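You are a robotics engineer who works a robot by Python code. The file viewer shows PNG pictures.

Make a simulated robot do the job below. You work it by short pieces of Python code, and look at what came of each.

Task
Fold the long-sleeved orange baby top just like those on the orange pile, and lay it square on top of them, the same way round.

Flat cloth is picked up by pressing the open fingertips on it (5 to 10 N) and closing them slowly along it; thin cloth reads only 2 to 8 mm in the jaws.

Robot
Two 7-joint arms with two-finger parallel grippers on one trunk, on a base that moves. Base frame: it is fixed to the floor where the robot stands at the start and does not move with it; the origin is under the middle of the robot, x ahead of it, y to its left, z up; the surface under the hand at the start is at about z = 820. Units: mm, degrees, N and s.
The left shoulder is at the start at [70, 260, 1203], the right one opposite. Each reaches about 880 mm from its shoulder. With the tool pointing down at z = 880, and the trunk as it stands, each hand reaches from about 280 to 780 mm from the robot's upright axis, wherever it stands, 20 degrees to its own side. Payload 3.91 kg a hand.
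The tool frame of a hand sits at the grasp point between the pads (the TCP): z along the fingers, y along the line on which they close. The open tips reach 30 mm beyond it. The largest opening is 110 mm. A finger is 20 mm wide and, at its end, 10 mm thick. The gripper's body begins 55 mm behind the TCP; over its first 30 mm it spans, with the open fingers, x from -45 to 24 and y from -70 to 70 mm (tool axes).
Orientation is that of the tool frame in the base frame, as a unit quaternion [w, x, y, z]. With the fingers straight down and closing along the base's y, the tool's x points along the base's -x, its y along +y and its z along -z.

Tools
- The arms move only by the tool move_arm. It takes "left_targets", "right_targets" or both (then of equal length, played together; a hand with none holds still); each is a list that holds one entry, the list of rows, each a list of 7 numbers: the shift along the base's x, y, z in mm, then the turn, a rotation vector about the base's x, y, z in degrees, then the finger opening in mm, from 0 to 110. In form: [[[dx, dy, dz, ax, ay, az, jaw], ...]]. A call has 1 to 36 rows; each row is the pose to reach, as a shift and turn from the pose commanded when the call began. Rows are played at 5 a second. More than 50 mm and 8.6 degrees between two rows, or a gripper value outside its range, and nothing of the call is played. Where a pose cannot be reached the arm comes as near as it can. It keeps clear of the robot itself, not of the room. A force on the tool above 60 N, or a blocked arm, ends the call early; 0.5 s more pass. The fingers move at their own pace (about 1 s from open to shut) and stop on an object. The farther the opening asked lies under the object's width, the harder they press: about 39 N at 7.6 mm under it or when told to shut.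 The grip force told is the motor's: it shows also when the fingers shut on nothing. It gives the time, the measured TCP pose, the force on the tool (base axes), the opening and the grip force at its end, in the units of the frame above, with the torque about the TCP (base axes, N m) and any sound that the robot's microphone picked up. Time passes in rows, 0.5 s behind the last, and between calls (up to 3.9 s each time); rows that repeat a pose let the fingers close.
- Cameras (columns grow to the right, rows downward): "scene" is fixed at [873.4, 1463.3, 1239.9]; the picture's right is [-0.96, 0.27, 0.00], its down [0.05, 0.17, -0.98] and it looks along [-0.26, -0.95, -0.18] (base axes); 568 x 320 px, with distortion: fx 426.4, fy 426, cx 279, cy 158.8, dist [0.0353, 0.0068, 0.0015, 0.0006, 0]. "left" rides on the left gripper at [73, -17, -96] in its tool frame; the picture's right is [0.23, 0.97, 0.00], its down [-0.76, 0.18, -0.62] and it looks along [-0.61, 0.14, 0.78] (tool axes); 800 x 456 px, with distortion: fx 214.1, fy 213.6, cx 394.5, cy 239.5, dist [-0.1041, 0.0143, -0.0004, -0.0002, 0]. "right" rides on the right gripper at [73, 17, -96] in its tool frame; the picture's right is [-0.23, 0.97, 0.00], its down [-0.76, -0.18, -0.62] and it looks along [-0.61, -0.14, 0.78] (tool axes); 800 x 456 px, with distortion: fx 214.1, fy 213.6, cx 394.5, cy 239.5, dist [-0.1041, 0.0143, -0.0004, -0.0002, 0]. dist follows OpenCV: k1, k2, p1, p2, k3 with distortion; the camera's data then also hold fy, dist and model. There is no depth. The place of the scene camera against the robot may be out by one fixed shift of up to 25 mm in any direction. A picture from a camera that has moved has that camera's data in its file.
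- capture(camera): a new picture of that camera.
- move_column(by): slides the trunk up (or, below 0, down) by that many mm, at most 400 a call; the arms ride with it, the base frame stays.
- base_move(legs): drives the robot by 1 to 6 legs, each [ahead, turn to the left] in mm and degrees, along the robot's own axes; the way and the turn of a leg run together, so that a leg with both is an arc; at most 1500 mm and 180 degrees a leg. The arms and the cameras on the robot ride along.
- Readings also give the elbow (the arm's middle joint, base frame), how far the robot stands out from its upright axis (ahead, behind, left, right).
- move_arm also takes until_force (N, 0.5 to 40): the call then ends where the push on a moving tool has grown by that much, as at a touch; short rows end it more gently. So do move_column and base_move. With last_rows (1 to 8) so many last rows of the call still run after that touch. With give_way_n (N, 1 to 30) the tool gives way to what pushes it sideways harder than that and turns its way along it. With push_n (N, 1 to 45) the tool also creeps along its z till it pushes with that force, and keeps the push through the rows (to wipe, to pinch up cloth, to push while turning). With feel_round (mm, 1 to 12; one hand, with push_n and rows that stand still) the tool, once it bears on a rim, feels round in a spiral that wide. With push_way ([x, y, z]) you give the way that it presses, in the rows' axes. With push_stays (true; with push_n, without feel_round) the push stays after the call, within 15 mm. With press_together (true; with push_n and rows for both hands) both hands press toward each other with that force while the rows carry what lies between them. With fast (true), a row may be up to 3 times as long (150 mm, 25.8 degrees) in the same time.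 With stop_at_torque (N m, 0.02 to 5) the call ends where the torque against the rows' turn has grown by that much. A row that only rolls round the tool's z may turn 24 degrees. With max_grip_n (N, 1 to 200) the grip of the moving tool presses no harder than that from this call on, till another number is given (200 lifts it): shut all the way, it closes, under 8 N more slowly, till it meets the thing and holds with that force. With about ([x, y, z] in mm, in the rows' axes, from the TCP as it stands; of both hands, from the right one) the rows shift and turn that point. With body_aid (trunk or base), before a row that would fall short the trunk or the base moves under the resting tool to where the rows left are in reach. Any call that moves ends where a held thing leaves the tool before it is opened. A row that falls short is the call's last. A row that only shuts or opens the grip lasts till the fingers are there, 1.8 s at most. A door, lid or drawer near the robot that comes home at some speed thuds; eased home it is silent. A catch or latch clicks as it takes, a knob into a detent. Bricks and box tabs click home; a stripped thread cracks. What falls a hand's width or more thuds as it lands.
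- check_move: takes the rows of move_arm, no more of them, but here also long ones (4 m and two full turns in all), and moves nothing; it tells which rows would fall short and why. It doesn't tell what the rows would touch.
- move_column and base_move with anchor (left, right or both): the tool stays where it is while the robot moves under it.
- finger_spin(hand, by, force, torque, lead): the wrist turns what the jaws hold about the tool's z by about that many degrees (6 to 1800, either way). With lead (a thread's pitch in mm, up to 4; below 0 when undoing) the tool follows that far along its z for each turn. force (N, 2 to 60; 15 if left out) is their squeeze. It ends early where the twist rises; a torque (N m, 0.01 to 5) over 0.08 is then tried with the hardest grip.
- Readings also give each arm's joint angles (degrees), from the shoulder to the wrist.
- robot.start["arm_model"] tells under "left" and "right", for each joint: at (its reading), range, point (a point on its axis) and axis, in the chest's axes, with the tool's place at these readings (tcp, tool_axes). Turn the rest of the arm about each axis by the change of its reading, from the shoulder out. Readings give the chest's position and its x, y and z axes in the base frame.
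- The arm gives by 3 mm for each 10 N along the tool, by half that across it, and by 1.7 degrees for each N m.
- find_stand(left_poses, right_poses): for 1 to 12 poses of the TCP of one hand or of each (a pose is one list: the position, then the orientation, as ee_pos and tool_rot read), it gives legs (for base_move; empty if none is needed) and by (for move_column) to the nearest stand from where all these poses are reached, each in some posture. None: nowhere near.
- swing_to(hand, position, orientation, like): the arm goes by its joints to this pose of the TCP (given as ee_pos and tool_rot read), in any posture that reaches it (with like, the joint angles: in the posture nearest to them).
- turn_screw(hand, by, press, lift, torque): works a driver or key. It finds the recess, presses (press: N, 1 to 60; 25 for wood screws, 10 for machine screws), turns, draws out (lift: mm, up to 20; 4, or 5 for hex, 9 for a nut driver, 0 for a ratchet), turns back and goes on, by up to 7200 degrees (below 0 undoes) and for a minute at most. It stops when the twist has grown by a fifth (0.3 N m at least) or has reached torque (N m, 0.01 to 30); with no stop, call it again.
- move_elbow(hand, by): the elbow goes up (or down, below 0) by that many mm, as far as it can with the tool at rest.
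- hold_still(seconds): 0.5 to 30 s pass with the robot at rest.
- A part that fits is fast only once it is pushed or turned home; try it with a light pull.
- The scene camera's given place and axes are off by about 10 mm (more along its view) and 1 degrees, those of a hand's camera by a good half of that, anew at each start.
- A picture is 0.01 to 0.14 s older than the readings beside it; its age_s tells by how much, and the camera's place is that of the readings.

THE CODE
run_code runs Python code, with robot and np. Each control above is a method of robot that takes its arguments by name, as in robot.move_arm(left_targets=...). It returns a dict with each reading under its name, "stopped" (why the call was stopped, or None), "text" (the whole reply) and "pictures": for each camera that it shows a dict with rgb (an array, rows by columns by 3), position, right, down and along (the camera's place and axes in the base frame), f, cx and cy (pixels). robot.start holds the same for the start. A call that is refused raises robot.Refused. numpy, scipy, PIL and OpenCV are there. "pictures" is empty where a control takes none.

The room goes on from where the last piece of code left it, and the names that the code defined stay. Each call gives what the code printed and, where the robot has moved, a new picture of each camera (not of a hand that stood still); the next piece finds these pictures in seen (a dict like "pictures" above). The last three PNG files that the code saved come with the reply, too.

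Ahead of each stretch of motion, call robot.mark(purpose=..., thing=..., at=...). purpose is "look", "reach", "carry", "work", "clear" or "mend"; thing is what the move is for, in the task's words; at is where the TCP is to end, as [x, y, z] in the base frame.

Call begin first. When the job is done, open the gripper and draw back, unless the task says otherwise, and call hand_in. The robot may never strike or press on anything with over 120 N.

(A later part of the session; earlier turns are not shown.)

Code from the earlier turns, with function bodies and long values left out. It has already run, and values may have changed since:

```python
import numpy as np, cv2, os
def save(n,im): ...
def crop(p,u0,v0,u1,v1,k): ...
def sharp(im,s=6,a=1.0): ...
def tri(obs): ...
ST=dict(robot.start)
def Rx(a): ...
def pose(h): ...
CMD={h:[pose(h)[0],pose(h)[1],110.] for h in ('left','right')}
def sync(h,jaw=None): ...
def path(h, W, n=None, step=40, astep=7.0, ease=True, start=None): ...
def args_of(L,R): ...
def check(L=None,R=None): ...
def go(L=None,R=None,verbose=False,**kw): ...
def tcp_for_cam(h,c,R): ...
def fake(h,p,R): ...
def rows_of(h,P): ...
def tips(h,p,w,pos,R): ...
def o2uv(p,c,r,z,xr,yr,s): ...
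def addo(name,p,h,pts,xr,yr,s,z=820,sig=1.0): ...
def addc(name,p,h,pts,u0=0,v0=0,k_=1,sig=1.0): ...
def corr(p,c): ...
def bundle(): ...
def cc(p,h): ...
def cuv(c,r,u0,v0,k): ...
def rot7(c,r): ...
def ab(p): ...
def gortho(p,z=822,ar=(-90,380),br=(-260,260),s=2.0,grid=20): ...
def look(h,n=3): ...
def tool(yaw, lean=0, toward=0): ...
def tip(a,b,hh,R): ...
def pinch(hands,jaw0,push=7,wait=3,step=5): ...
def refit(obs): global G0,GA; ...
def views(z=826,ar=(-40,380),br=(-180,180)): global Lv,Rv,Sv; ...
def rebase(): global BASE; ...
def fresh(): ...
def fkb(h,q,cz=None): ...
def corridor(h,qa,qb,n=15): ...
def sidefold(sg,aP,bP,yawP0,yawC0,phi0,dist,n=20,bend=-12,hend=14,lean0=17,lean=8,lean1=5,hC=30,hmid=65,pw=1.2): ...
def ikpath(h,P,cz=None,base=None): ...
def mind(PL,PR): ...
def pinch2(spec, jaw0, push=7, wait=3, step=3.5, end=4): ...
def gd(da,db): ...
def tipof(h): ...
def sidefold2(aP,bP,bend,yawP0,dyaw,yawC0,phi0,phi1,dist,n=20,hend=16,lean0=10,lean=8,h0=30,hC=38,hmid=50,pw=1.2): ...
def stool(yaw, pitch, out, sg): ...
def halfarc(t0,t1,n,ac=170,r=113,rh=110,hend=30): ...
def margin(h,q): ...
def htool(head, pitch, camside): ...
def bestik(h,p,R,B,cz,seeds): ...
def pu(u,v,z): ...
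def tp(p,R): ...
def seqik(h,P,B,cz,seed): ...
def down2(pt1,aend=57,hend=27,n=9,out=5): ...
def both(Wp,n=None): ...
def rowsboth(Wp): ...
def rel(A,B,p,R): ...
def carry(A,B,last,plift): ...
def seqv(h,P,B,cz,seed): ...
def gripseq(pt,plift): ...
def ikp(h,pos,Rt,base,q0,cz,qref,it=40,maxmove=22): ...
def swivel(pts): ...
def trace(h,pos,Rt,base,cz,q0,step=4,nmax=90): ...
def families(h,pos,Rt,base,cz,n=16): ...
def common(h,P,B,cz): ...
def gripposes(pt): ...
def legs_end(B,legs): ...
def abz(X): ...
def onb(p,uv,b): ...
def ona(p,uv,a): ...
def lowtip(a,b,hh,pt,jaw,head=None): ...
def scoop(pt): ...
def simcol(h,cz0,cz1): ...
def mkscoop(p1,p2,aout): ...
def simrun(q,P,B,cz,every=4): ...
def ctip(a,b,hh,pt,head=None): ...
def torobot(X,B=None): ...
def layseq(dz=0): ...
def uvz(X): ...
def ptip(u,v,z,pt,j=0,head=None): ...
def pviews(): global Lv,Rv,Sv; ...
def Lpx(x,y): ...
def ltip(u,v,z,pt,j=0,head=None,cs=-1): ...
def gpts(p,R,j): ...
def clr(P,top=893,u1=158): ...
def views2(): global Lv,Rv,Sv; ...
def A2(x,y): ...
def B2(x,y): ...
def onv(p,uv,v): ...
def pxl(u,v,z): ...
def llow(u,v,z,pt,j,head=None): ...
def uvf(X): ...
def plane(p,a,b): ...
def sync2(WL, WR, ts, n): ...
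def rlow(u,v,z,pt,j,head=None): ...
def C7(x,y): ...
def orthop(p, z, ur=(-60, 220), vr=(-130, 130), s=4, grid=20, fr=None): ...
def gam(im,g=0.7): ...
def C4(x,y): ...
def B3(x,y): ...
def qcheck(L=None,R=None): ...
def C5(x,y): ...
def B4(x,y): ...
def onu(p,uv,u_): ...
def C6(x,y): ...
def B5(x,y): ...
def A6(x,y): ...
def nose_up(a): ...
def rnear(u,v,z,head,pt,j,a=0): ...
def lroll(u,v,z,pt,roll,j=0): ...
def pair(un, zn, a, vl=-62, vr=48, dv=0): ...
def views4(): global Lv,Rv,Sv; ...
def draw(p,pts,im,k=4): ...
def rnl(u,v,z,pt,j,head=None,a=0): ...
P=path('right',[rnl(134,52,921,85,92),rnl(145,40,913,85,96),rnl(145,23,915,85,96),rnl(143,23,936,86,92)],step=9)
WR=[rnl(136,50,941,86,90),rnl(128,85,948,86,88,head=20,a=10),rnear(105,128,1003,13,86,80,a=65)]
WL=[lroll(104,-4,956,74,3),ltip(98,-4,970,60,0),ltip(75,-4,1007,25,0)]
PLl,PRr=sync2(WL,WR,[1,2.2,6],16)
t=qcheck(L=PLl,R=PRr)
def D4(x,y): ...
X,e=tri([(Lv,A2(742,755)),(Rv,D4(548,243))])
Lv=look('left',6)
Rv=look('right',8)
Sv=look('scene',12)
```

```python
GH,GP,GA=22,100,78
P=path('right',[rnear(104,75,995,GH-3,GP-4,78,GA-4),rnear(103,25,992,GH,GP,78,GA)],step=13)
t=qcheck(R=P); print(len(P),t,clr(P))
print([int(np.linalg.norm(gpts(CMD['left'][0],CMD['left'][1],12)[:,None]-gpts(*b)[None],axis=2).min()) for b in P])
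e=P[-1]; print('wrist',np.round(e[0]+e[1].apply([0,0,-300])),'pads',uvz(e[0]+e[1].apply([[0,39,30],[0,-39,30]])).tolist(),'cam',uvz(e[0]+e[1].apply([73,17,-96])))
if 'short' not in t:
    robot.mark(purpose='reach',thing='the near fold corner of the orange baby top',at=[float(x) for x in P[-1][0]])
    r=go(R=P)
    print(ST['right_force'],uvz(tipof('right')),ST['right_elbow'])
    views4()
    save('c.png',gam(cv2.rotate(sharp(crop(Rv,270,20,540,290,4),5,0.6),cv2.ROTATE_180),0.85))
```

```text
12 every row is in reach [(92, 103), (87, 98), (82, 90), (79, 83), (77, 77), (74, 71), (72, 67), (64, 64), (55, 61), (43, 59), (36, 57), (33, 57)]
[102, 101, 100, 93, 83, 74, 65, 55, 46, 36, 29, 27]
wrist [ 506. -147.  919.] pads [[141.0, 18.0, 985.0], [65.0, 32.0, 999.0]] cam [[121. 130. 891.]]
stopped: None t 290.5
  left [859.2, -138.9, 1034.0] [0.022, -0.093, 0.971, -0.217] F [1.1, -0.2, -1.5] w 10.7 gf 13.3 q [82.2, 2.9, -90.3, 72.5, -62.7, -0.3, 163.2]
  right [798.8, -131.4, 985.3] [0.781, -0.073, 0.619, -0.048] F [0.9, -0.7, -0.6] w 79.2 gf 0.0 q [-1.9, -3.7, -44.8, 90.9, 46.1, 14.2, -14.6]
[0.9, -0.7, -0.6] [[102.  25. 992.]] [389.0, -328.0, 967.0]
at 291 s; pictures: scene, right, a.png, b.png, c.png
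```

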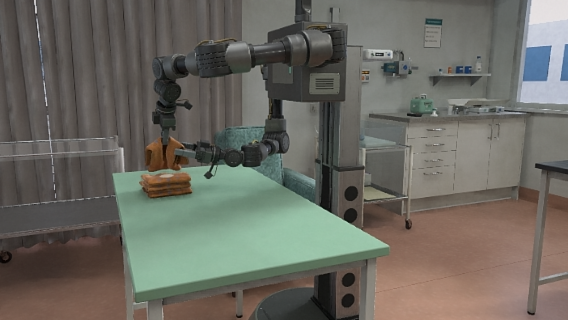

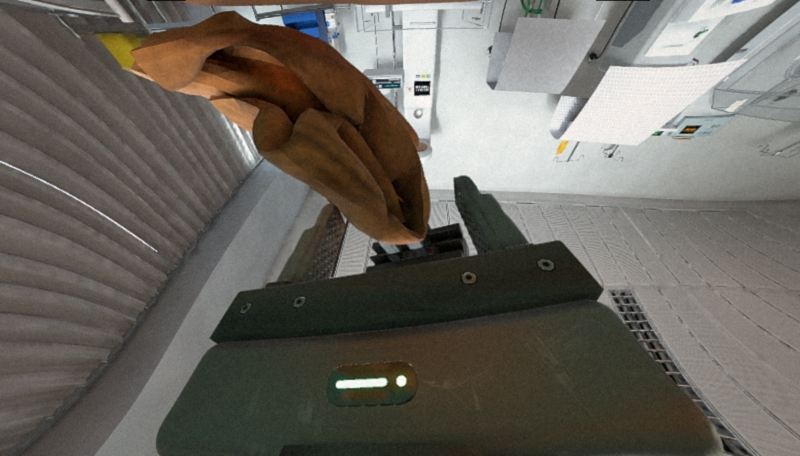

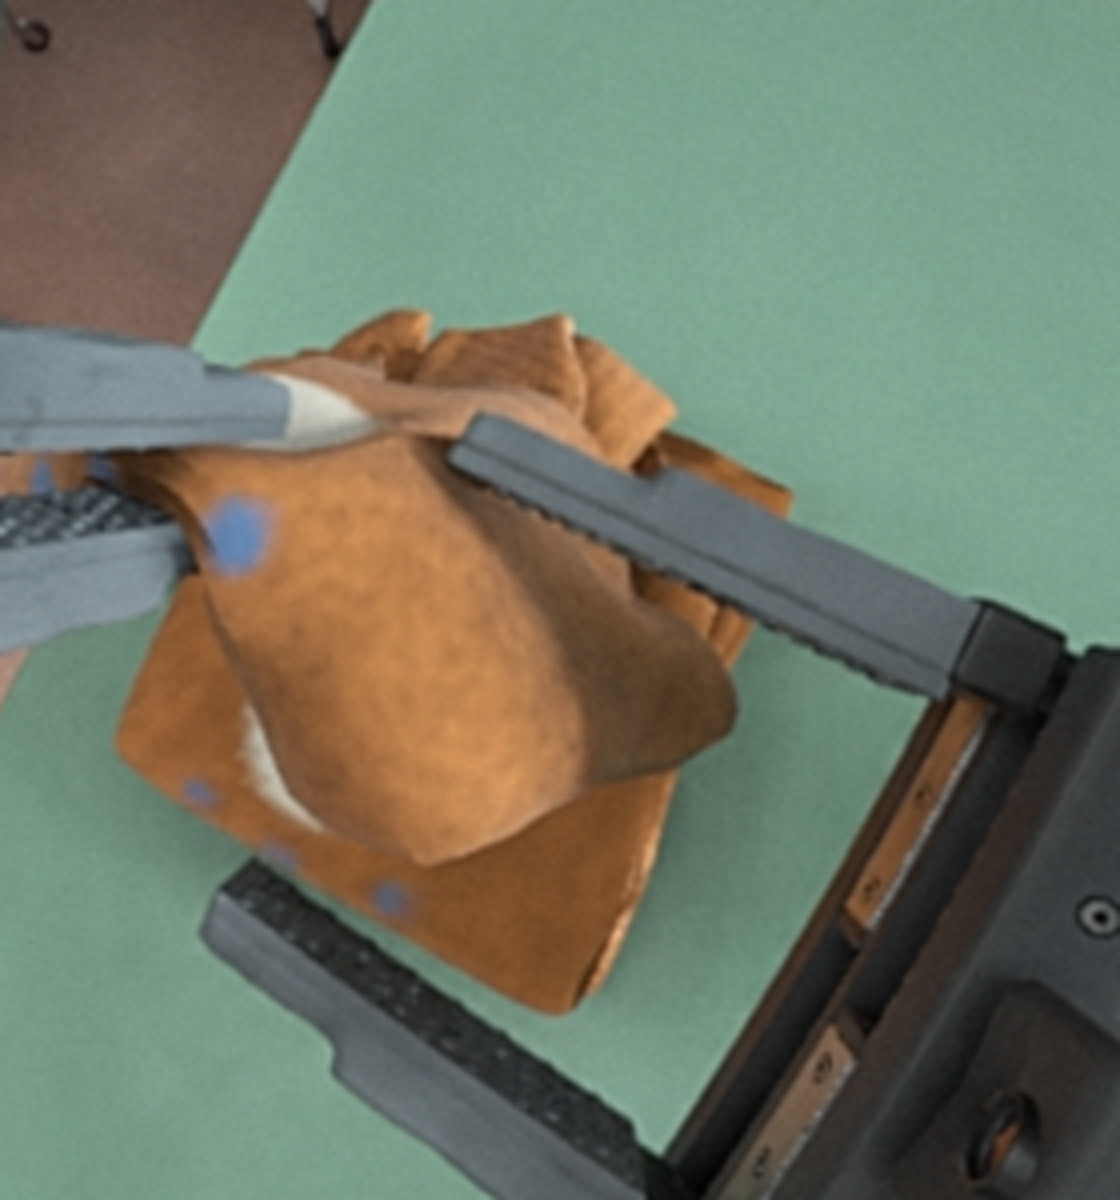

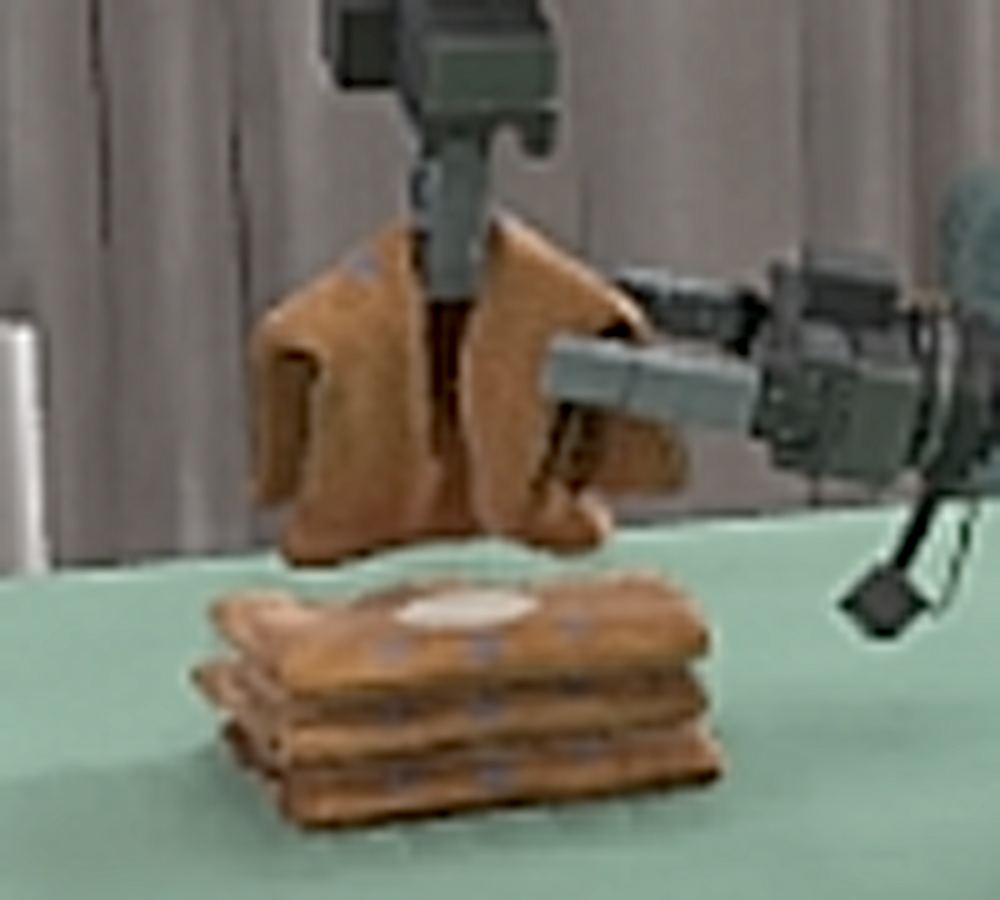

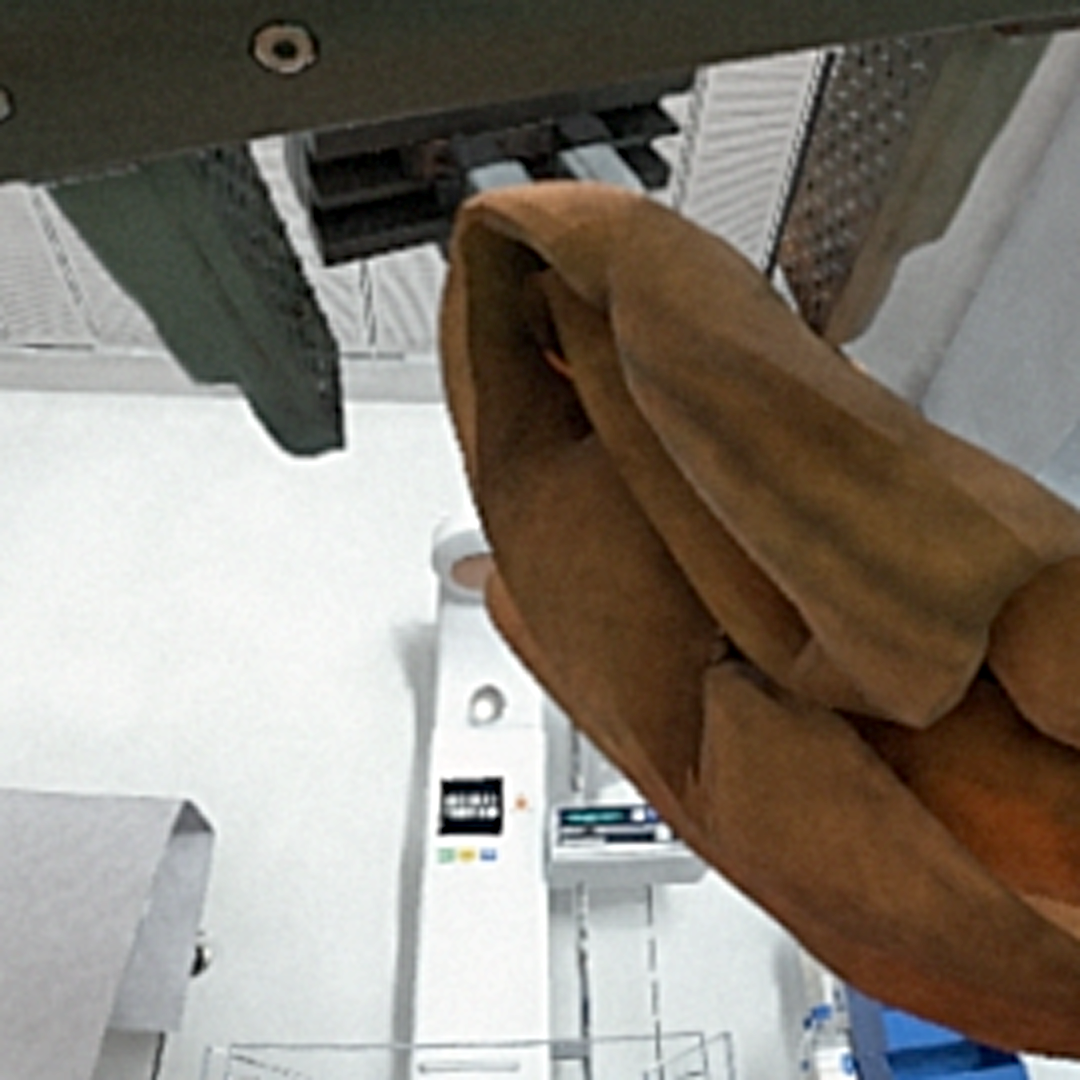

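```python
P=[rnear(u,v,z,GH,GP,j,GA) for u,v,z,j in ((103,22,996,72),(101,23,997,62),(98,26,997,52),(95,30,997,42),(93,33,997,32),(92,35,997,22),(92,36,997,13),(92,36,997,0),(92,36,997,0),(92,36,997,0))]
t=qcheck(R=P); print(len(P),t)
print([int(np.linalg.norm(gpts(CMD['left'][0],CMD['left'][1],12)[:,None]-gpts(*b)[None],axis=2).min()) for b in P])
if 'short' not in t:
    robot.mark(purpose='reach',thing='the near fold corner of the orange baby top',at=[float(x) for x in P[-1][0]])
    r=go(R=P,max_grip_n=14)
    print(ST['right_force'],uvz(tipof('right')),ST['right_elbow'])
    views4()
    save('c.png',gam(cv2.rotate(sharp(crop(Rv,270,20,540,290,4),5,0.6),cv2.ROTATE_180),0.85))
```

```text
10 every row is in reach
[24, 24, 26, 29, 29, 31, 31, 30, 30, 30]
stopped: None t 296.4
  left [859.2, -138.6, 1034.0] [0.022, -0.093, 0.972, -0.216] F [0.7, 0.6, -1.2] w 10.7 gf 13.5 q [82.3, 2.9, -90.3, 72.5, -62.7, -0.2, 163.2]
  right [789.9, -144.1, 990.8] [0.778, -0.073, 0.623, -0.048] F [0.8, -1.4, -1.0] w 10.1 gf 13.2 q [-3.0, -1.3, -46.0, 95.0, 47.2, 12.0, -15.2]
[0.8, -1.4, -1.0] [[ 91.  36. 997.]] [382.0, -344.0, 965.0]
at 296 s; pictures: scene, right, a.png, b.png, c.png
```

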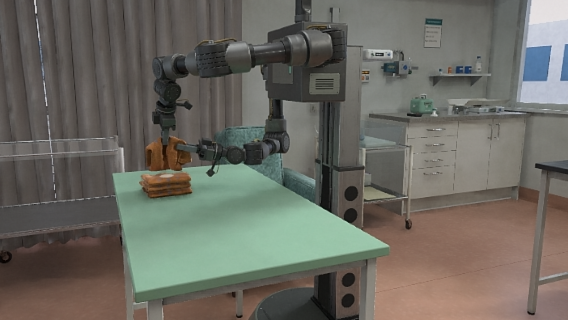

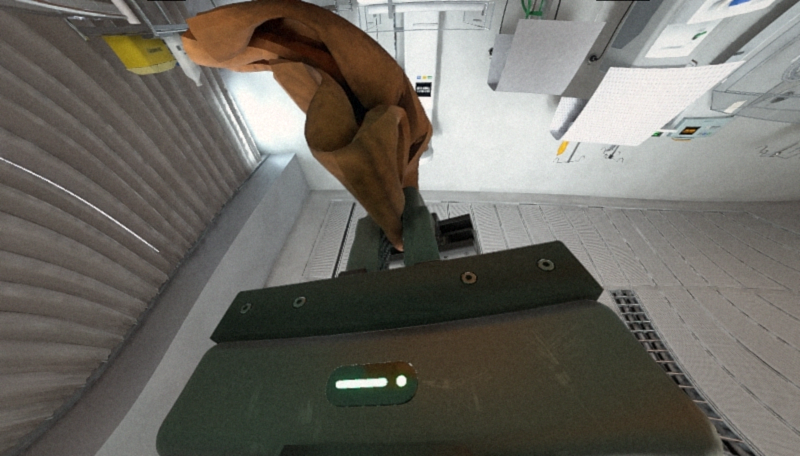

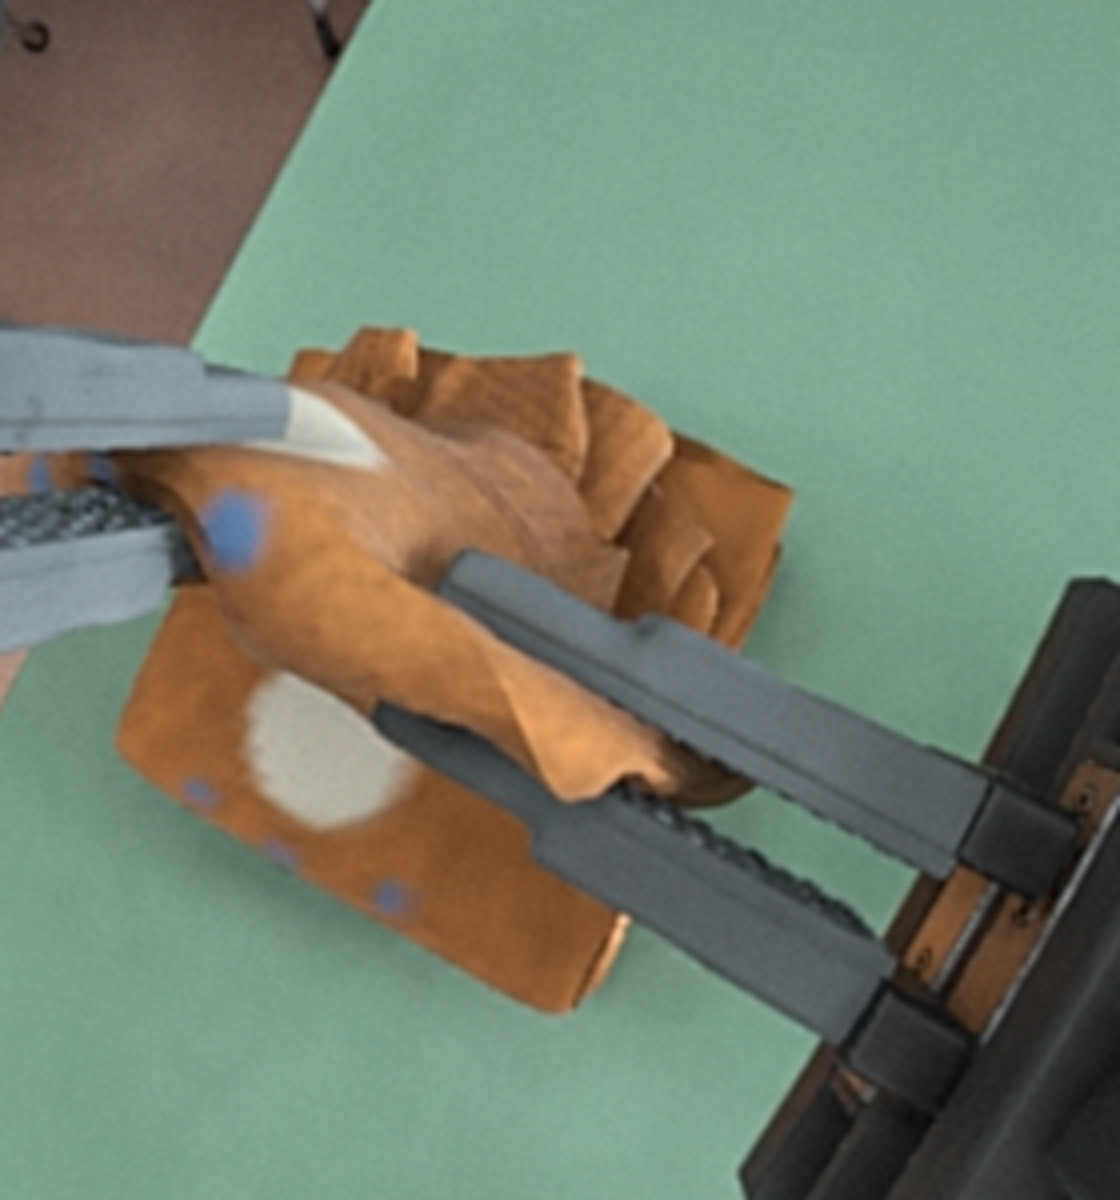

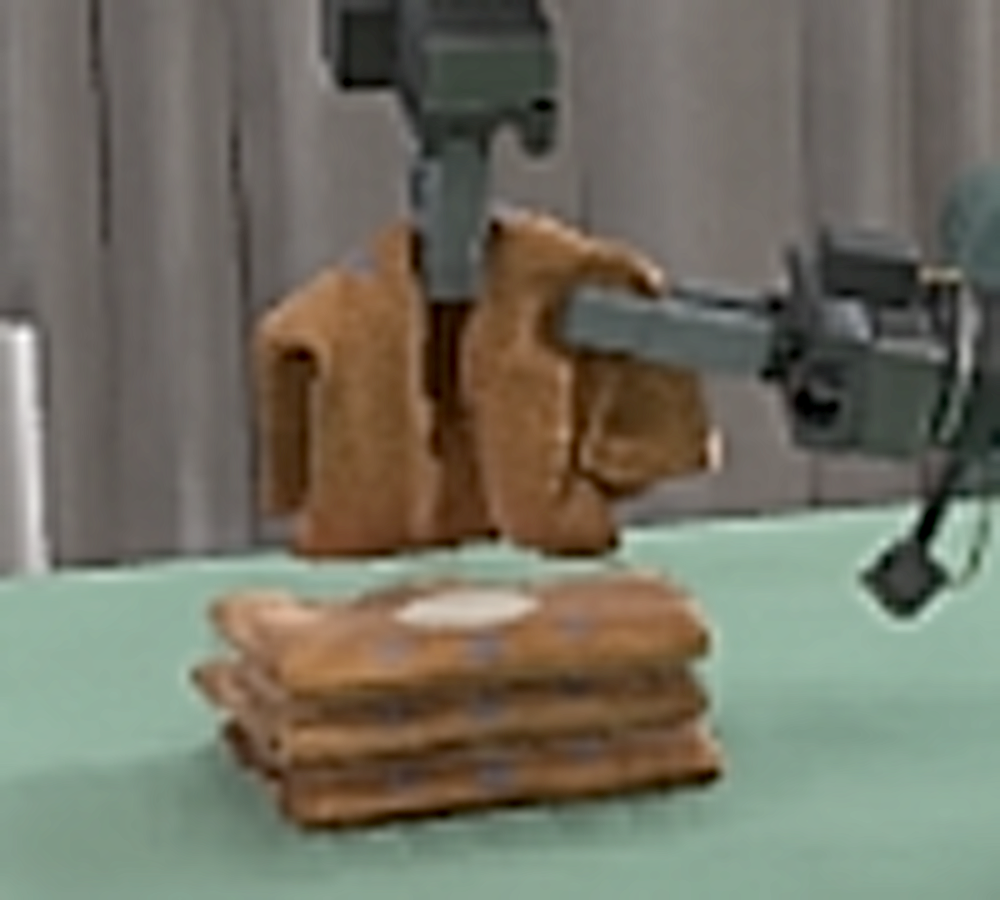

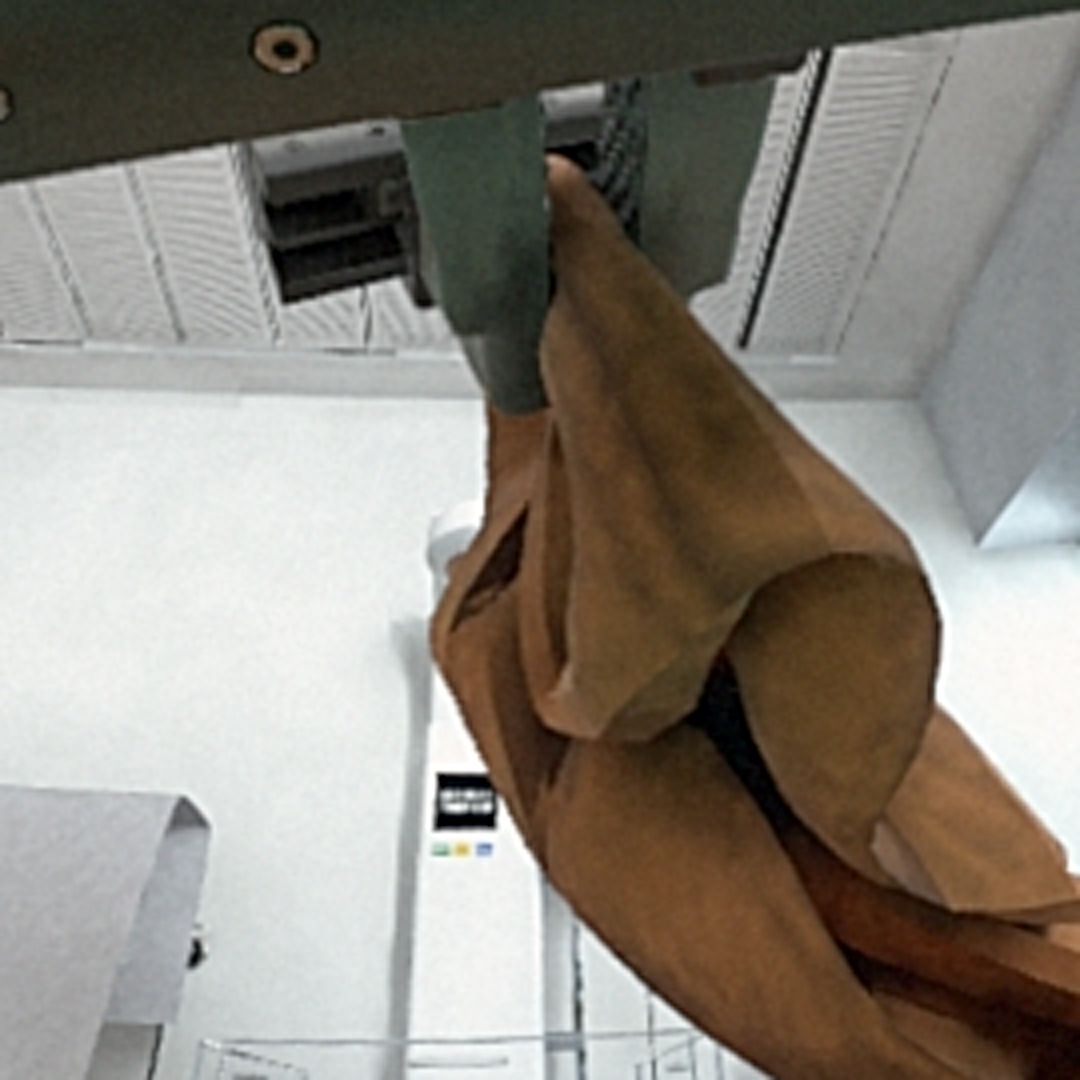

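```python
def pair(un,zn,a,vl,vr,head=11,pt=84,ar=None,jl=0,jr=0):
    e=np.array([np.cos(np.radians(a)),np.sin(np.radians(a))])
    l=np.array([un,zn])-26*e; r_=np.array([un,zn])-16*e
    return ltip(l[0],vl,l[1],90-a,jl), rnear(r_[0],vr,r_[1],head,pt,jr,a if ar is None else ar)
st=[pair(103,1012,56,-8,37,15,92,62),pair(128,970,33,-10,36,11,86),pair(142,932,10,8,54,11,84)]
PLl,PRr=sync2([s[0] for s in st],[s[1] for s in st],[1,2.3,3.6],16)
def nosegap(a,b):
    A=a[0]+a[1].apply([10,0,4]); B=b[0]+b[1].apply([-16,0,30]); return round(float(np.linalg.norm(A-B)),1)
print(nosegap(CMD['left'],CMD['right']),[nosegap(a,b) for a,b in zip(PLl,PRr)])
t=qcheck(L=PLl,R=PRr); print(t,clr([(p,R,11) for p,R,j in PRr]),clr([(p,R,11) for p,R,j in PLl]))
```

```text
38.9 [38.3, 37.1, 35.9, 35.5, 36.0, 37.0, 37.2, 36.7, 36.2, 36.0, 36.0, 36.1, 36.1, 36.0, 36.0, 36.0]
every row is in reach [(46, 64), (49, 68), (55, 75), (56, 84), (57, 93), (53, 100), (48, 103), (43, 93), (41, 82), (43, 74), (37, 66), (30, 60), (23, 54), (18, 49), (16, 47), (15, 46)] [(107, 181), (105, 179), (101, 175), (96, 170), (90, 164), (83, 157), (74, 148), (65, 139), (56, 130), (48, 121), (41, 105), (34, 89), (27, 74), (21, 63), (17, 56), (16, 54)]
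at 296 s; pictures: scene
```

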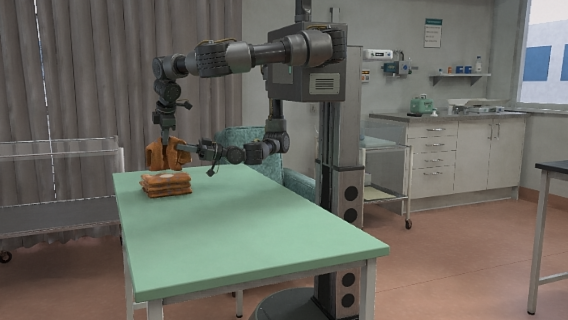

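```python
st=[pair(103,1012,56,-8,38.5,15,92,62),pair(128,970,33,-10,37.5,11,86),pair(142,932,10,8,55.5,11,84)]
PLl,PRr=sync2([s[0] for s in st],[s[1] for s in st],[1,2.3,3.6],16)
robot.mark(purpose='mend',thing='the fold of the orange baby top',at=[float(x) for x in PLl[-1][0]])
r=go(L=PLl,R=PRr)
print(ST['left_force'],ST['right_force'],uvz(tipof('left')),uvz(tipof('right')),ST['right_elbow'])
views4()
```

```text
stopped: None t 299.9
  left [836.5, -83.6, 932.6] [0.061, -0.073, 0.765, -0.637] F [0.5, 0.9, -0.2] w 10.7 gf 13.5 q [48.0, 22.0, -80.6, 68.8, -15.8, 31.5, 131.4]
  right [764.0, -118.3, 932.6] [0.554, -0.534, 0.517, -0.376] F [1.2, -0.4, -1.3] w 9.9 gf 12.4 q [-0.4, 5.2, -57.7, 98.0, 51.8, -10.0, -81.3]
[0.5, 0.9, -0.2] [1.2, -0.4, -1.3] [[116.   8. 927.]] [[126.  56. 929.]] [398.0, -381.0, 964.0]
at 300 s; pictures: scene, right, left, a.png, b.png, c.png
```

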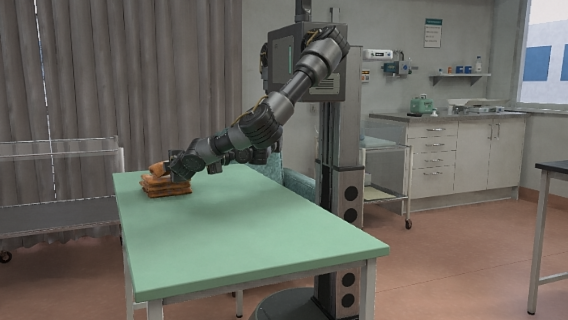

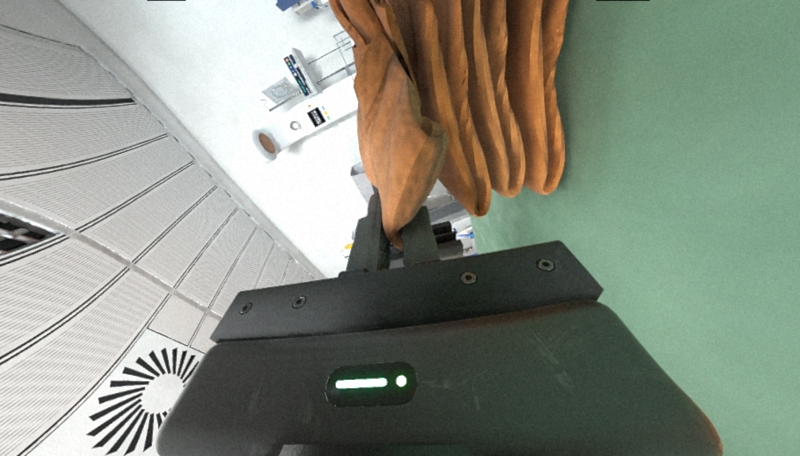

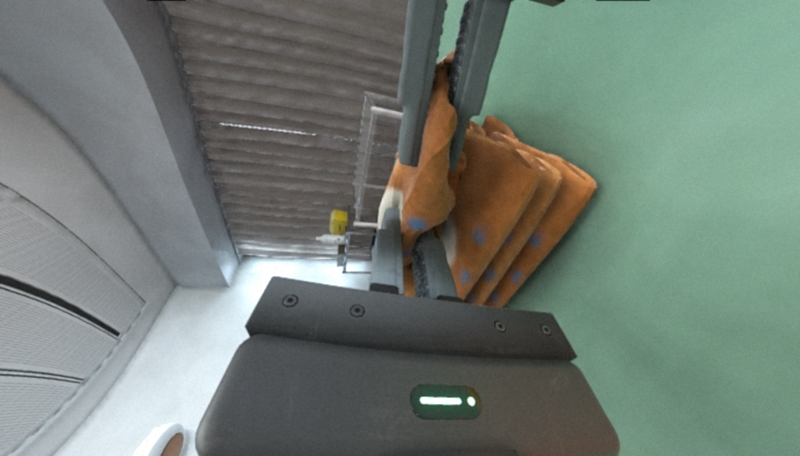

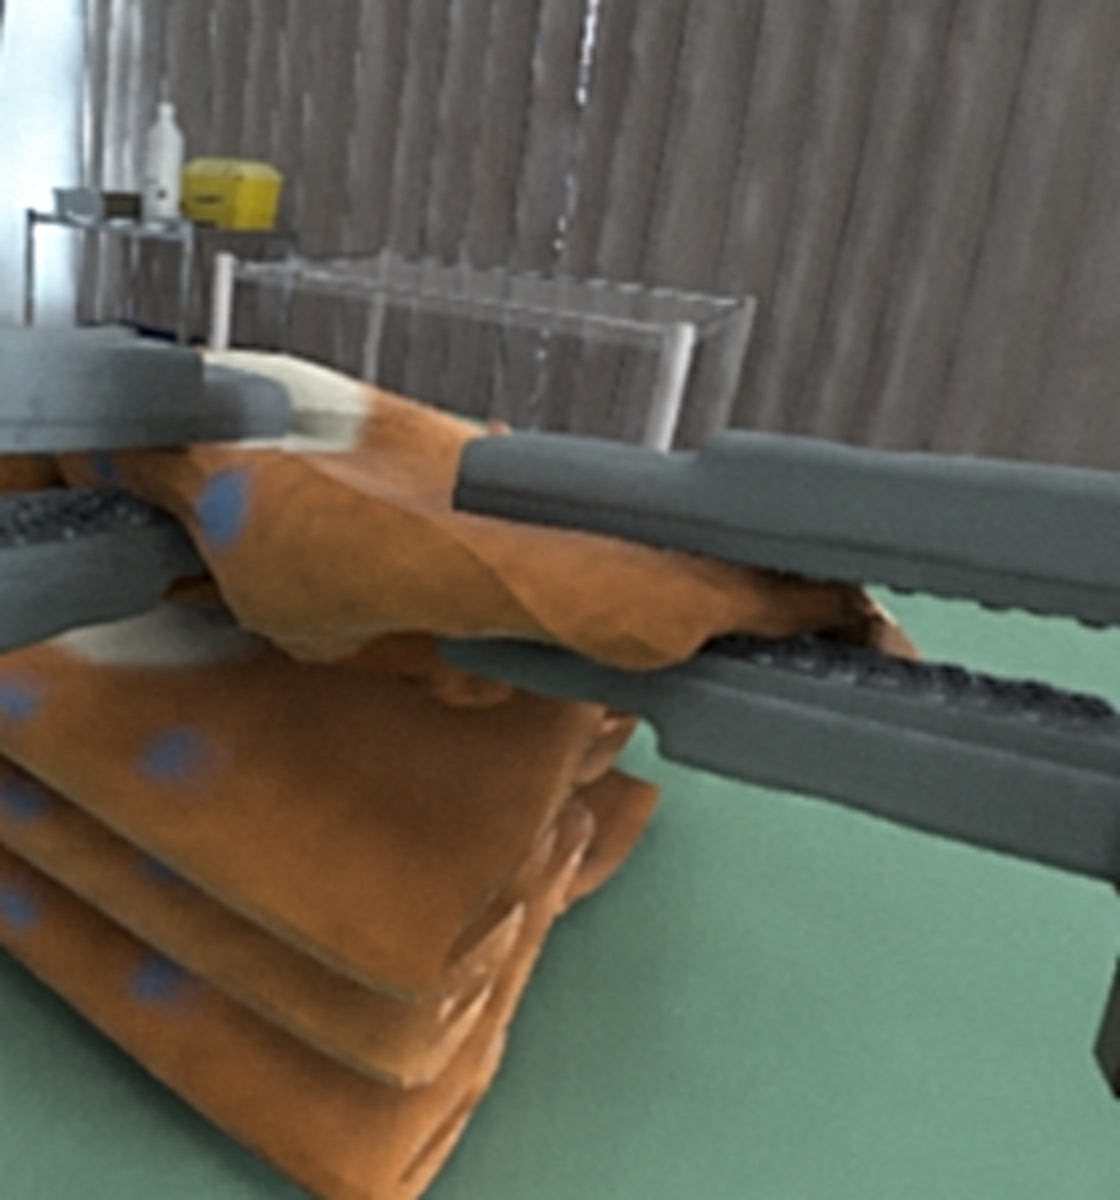

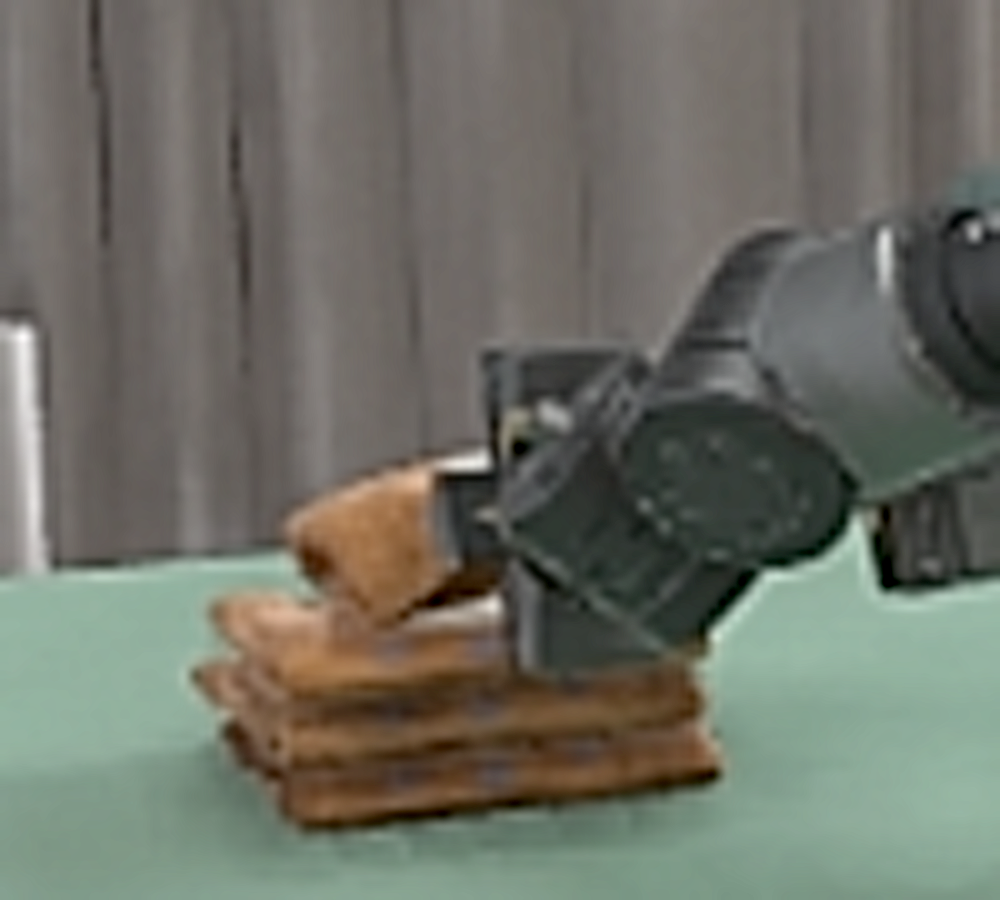

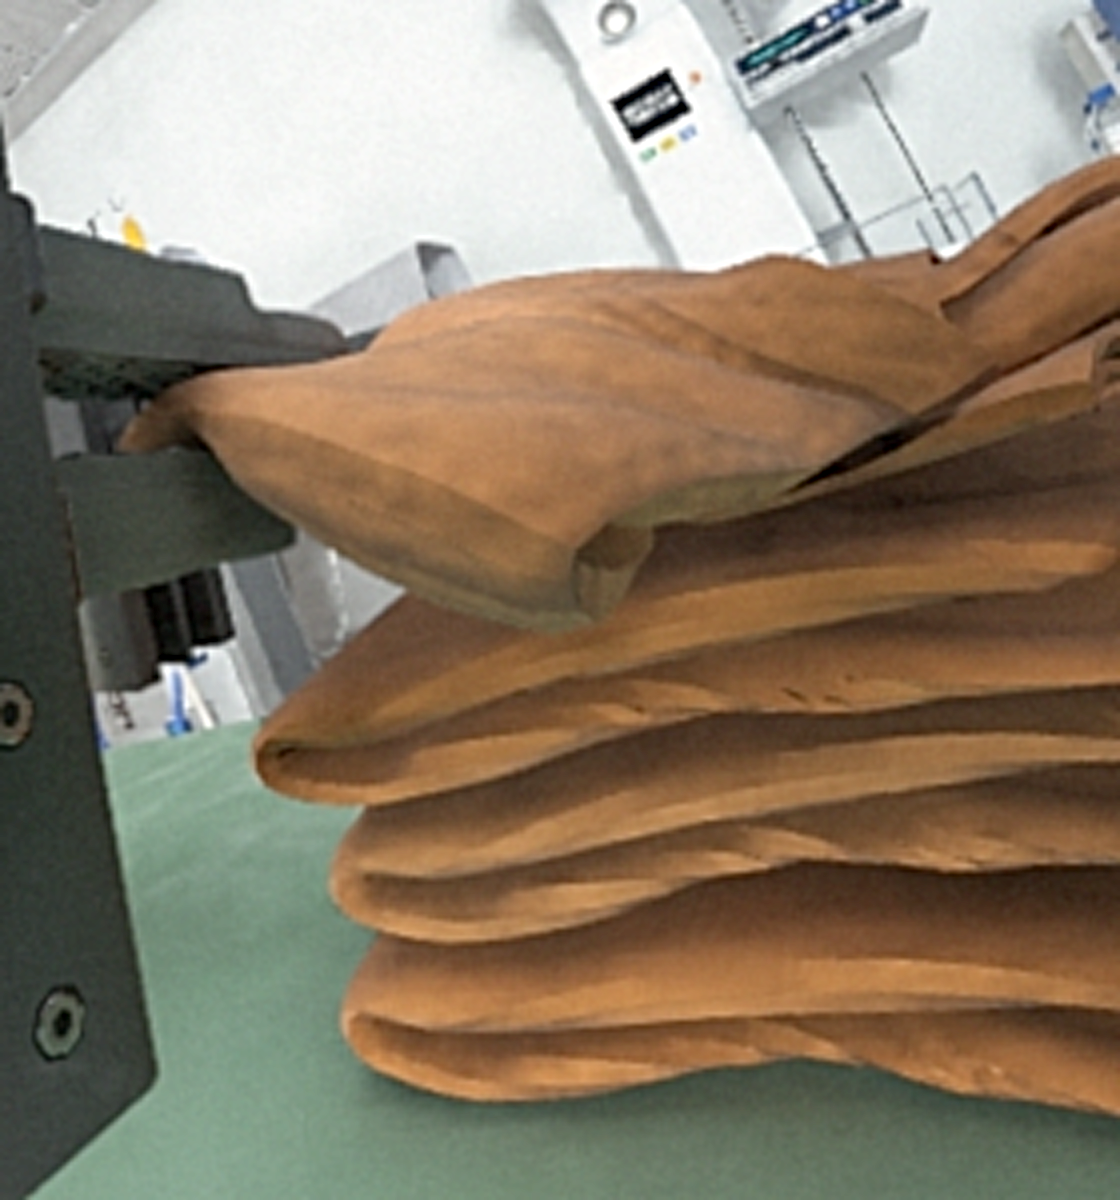

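```python
P=[llow(117,8,921.5,81,17),llow(116,6,921.5,82,23),llow(115,1,921.5,83,25)]
P+=path('left',[llow(111,-22,921,85,25),llow(110,-43,921,86,25)],step=7,start=P[-1])
t=qcheck(L=P); print(len(P),t,clr(P))
if 'short' not in t:
    robot.mark(purpose='reach',thing='the far fold corner of the orange baby top',at=[float(x) for x in P[-1][0]])
    r=go(L=P)
    print(ST['left_force'],ST['right_force'],uvz(tipof('left')),uvz(tipof('right')))
    views4()
```

```text
12 every row is in reach [(15, 55), (15, 56), (14, 56), (14, 55), (14, 55), (13, 54), (13, 53), (13, 52), (13, 51), (13, 51), (13, 51), (13, 51)]
stopped: None t 302.8
  left [888.0, -80.9, 935.8] [0.065, -0.067, 0.73, -0.677] F [0.3, 0.0, -0.6] w 24.9 gf 0.2 q [50.6, 13.5, -79.8, 47.6, -15.5, 48.2, 130.1]
  right [764.2, -117.8, 932.9] [0.554, -0.533, 0.518, -0.375] F [0.6, 0.0, -1.3] w 9.9 gf 12.1 q [-0.4, 5.1, -57.7, 98.0, 51.8, -10.0, -81.2]
[0.3, 0.0, -0.6] [0.6, 0.0, -1.3] [[108. -43. 934.]] [[126.  56. 930.]]
at 303 s; pictures: scene, left, a.png, b.png, c.png
```

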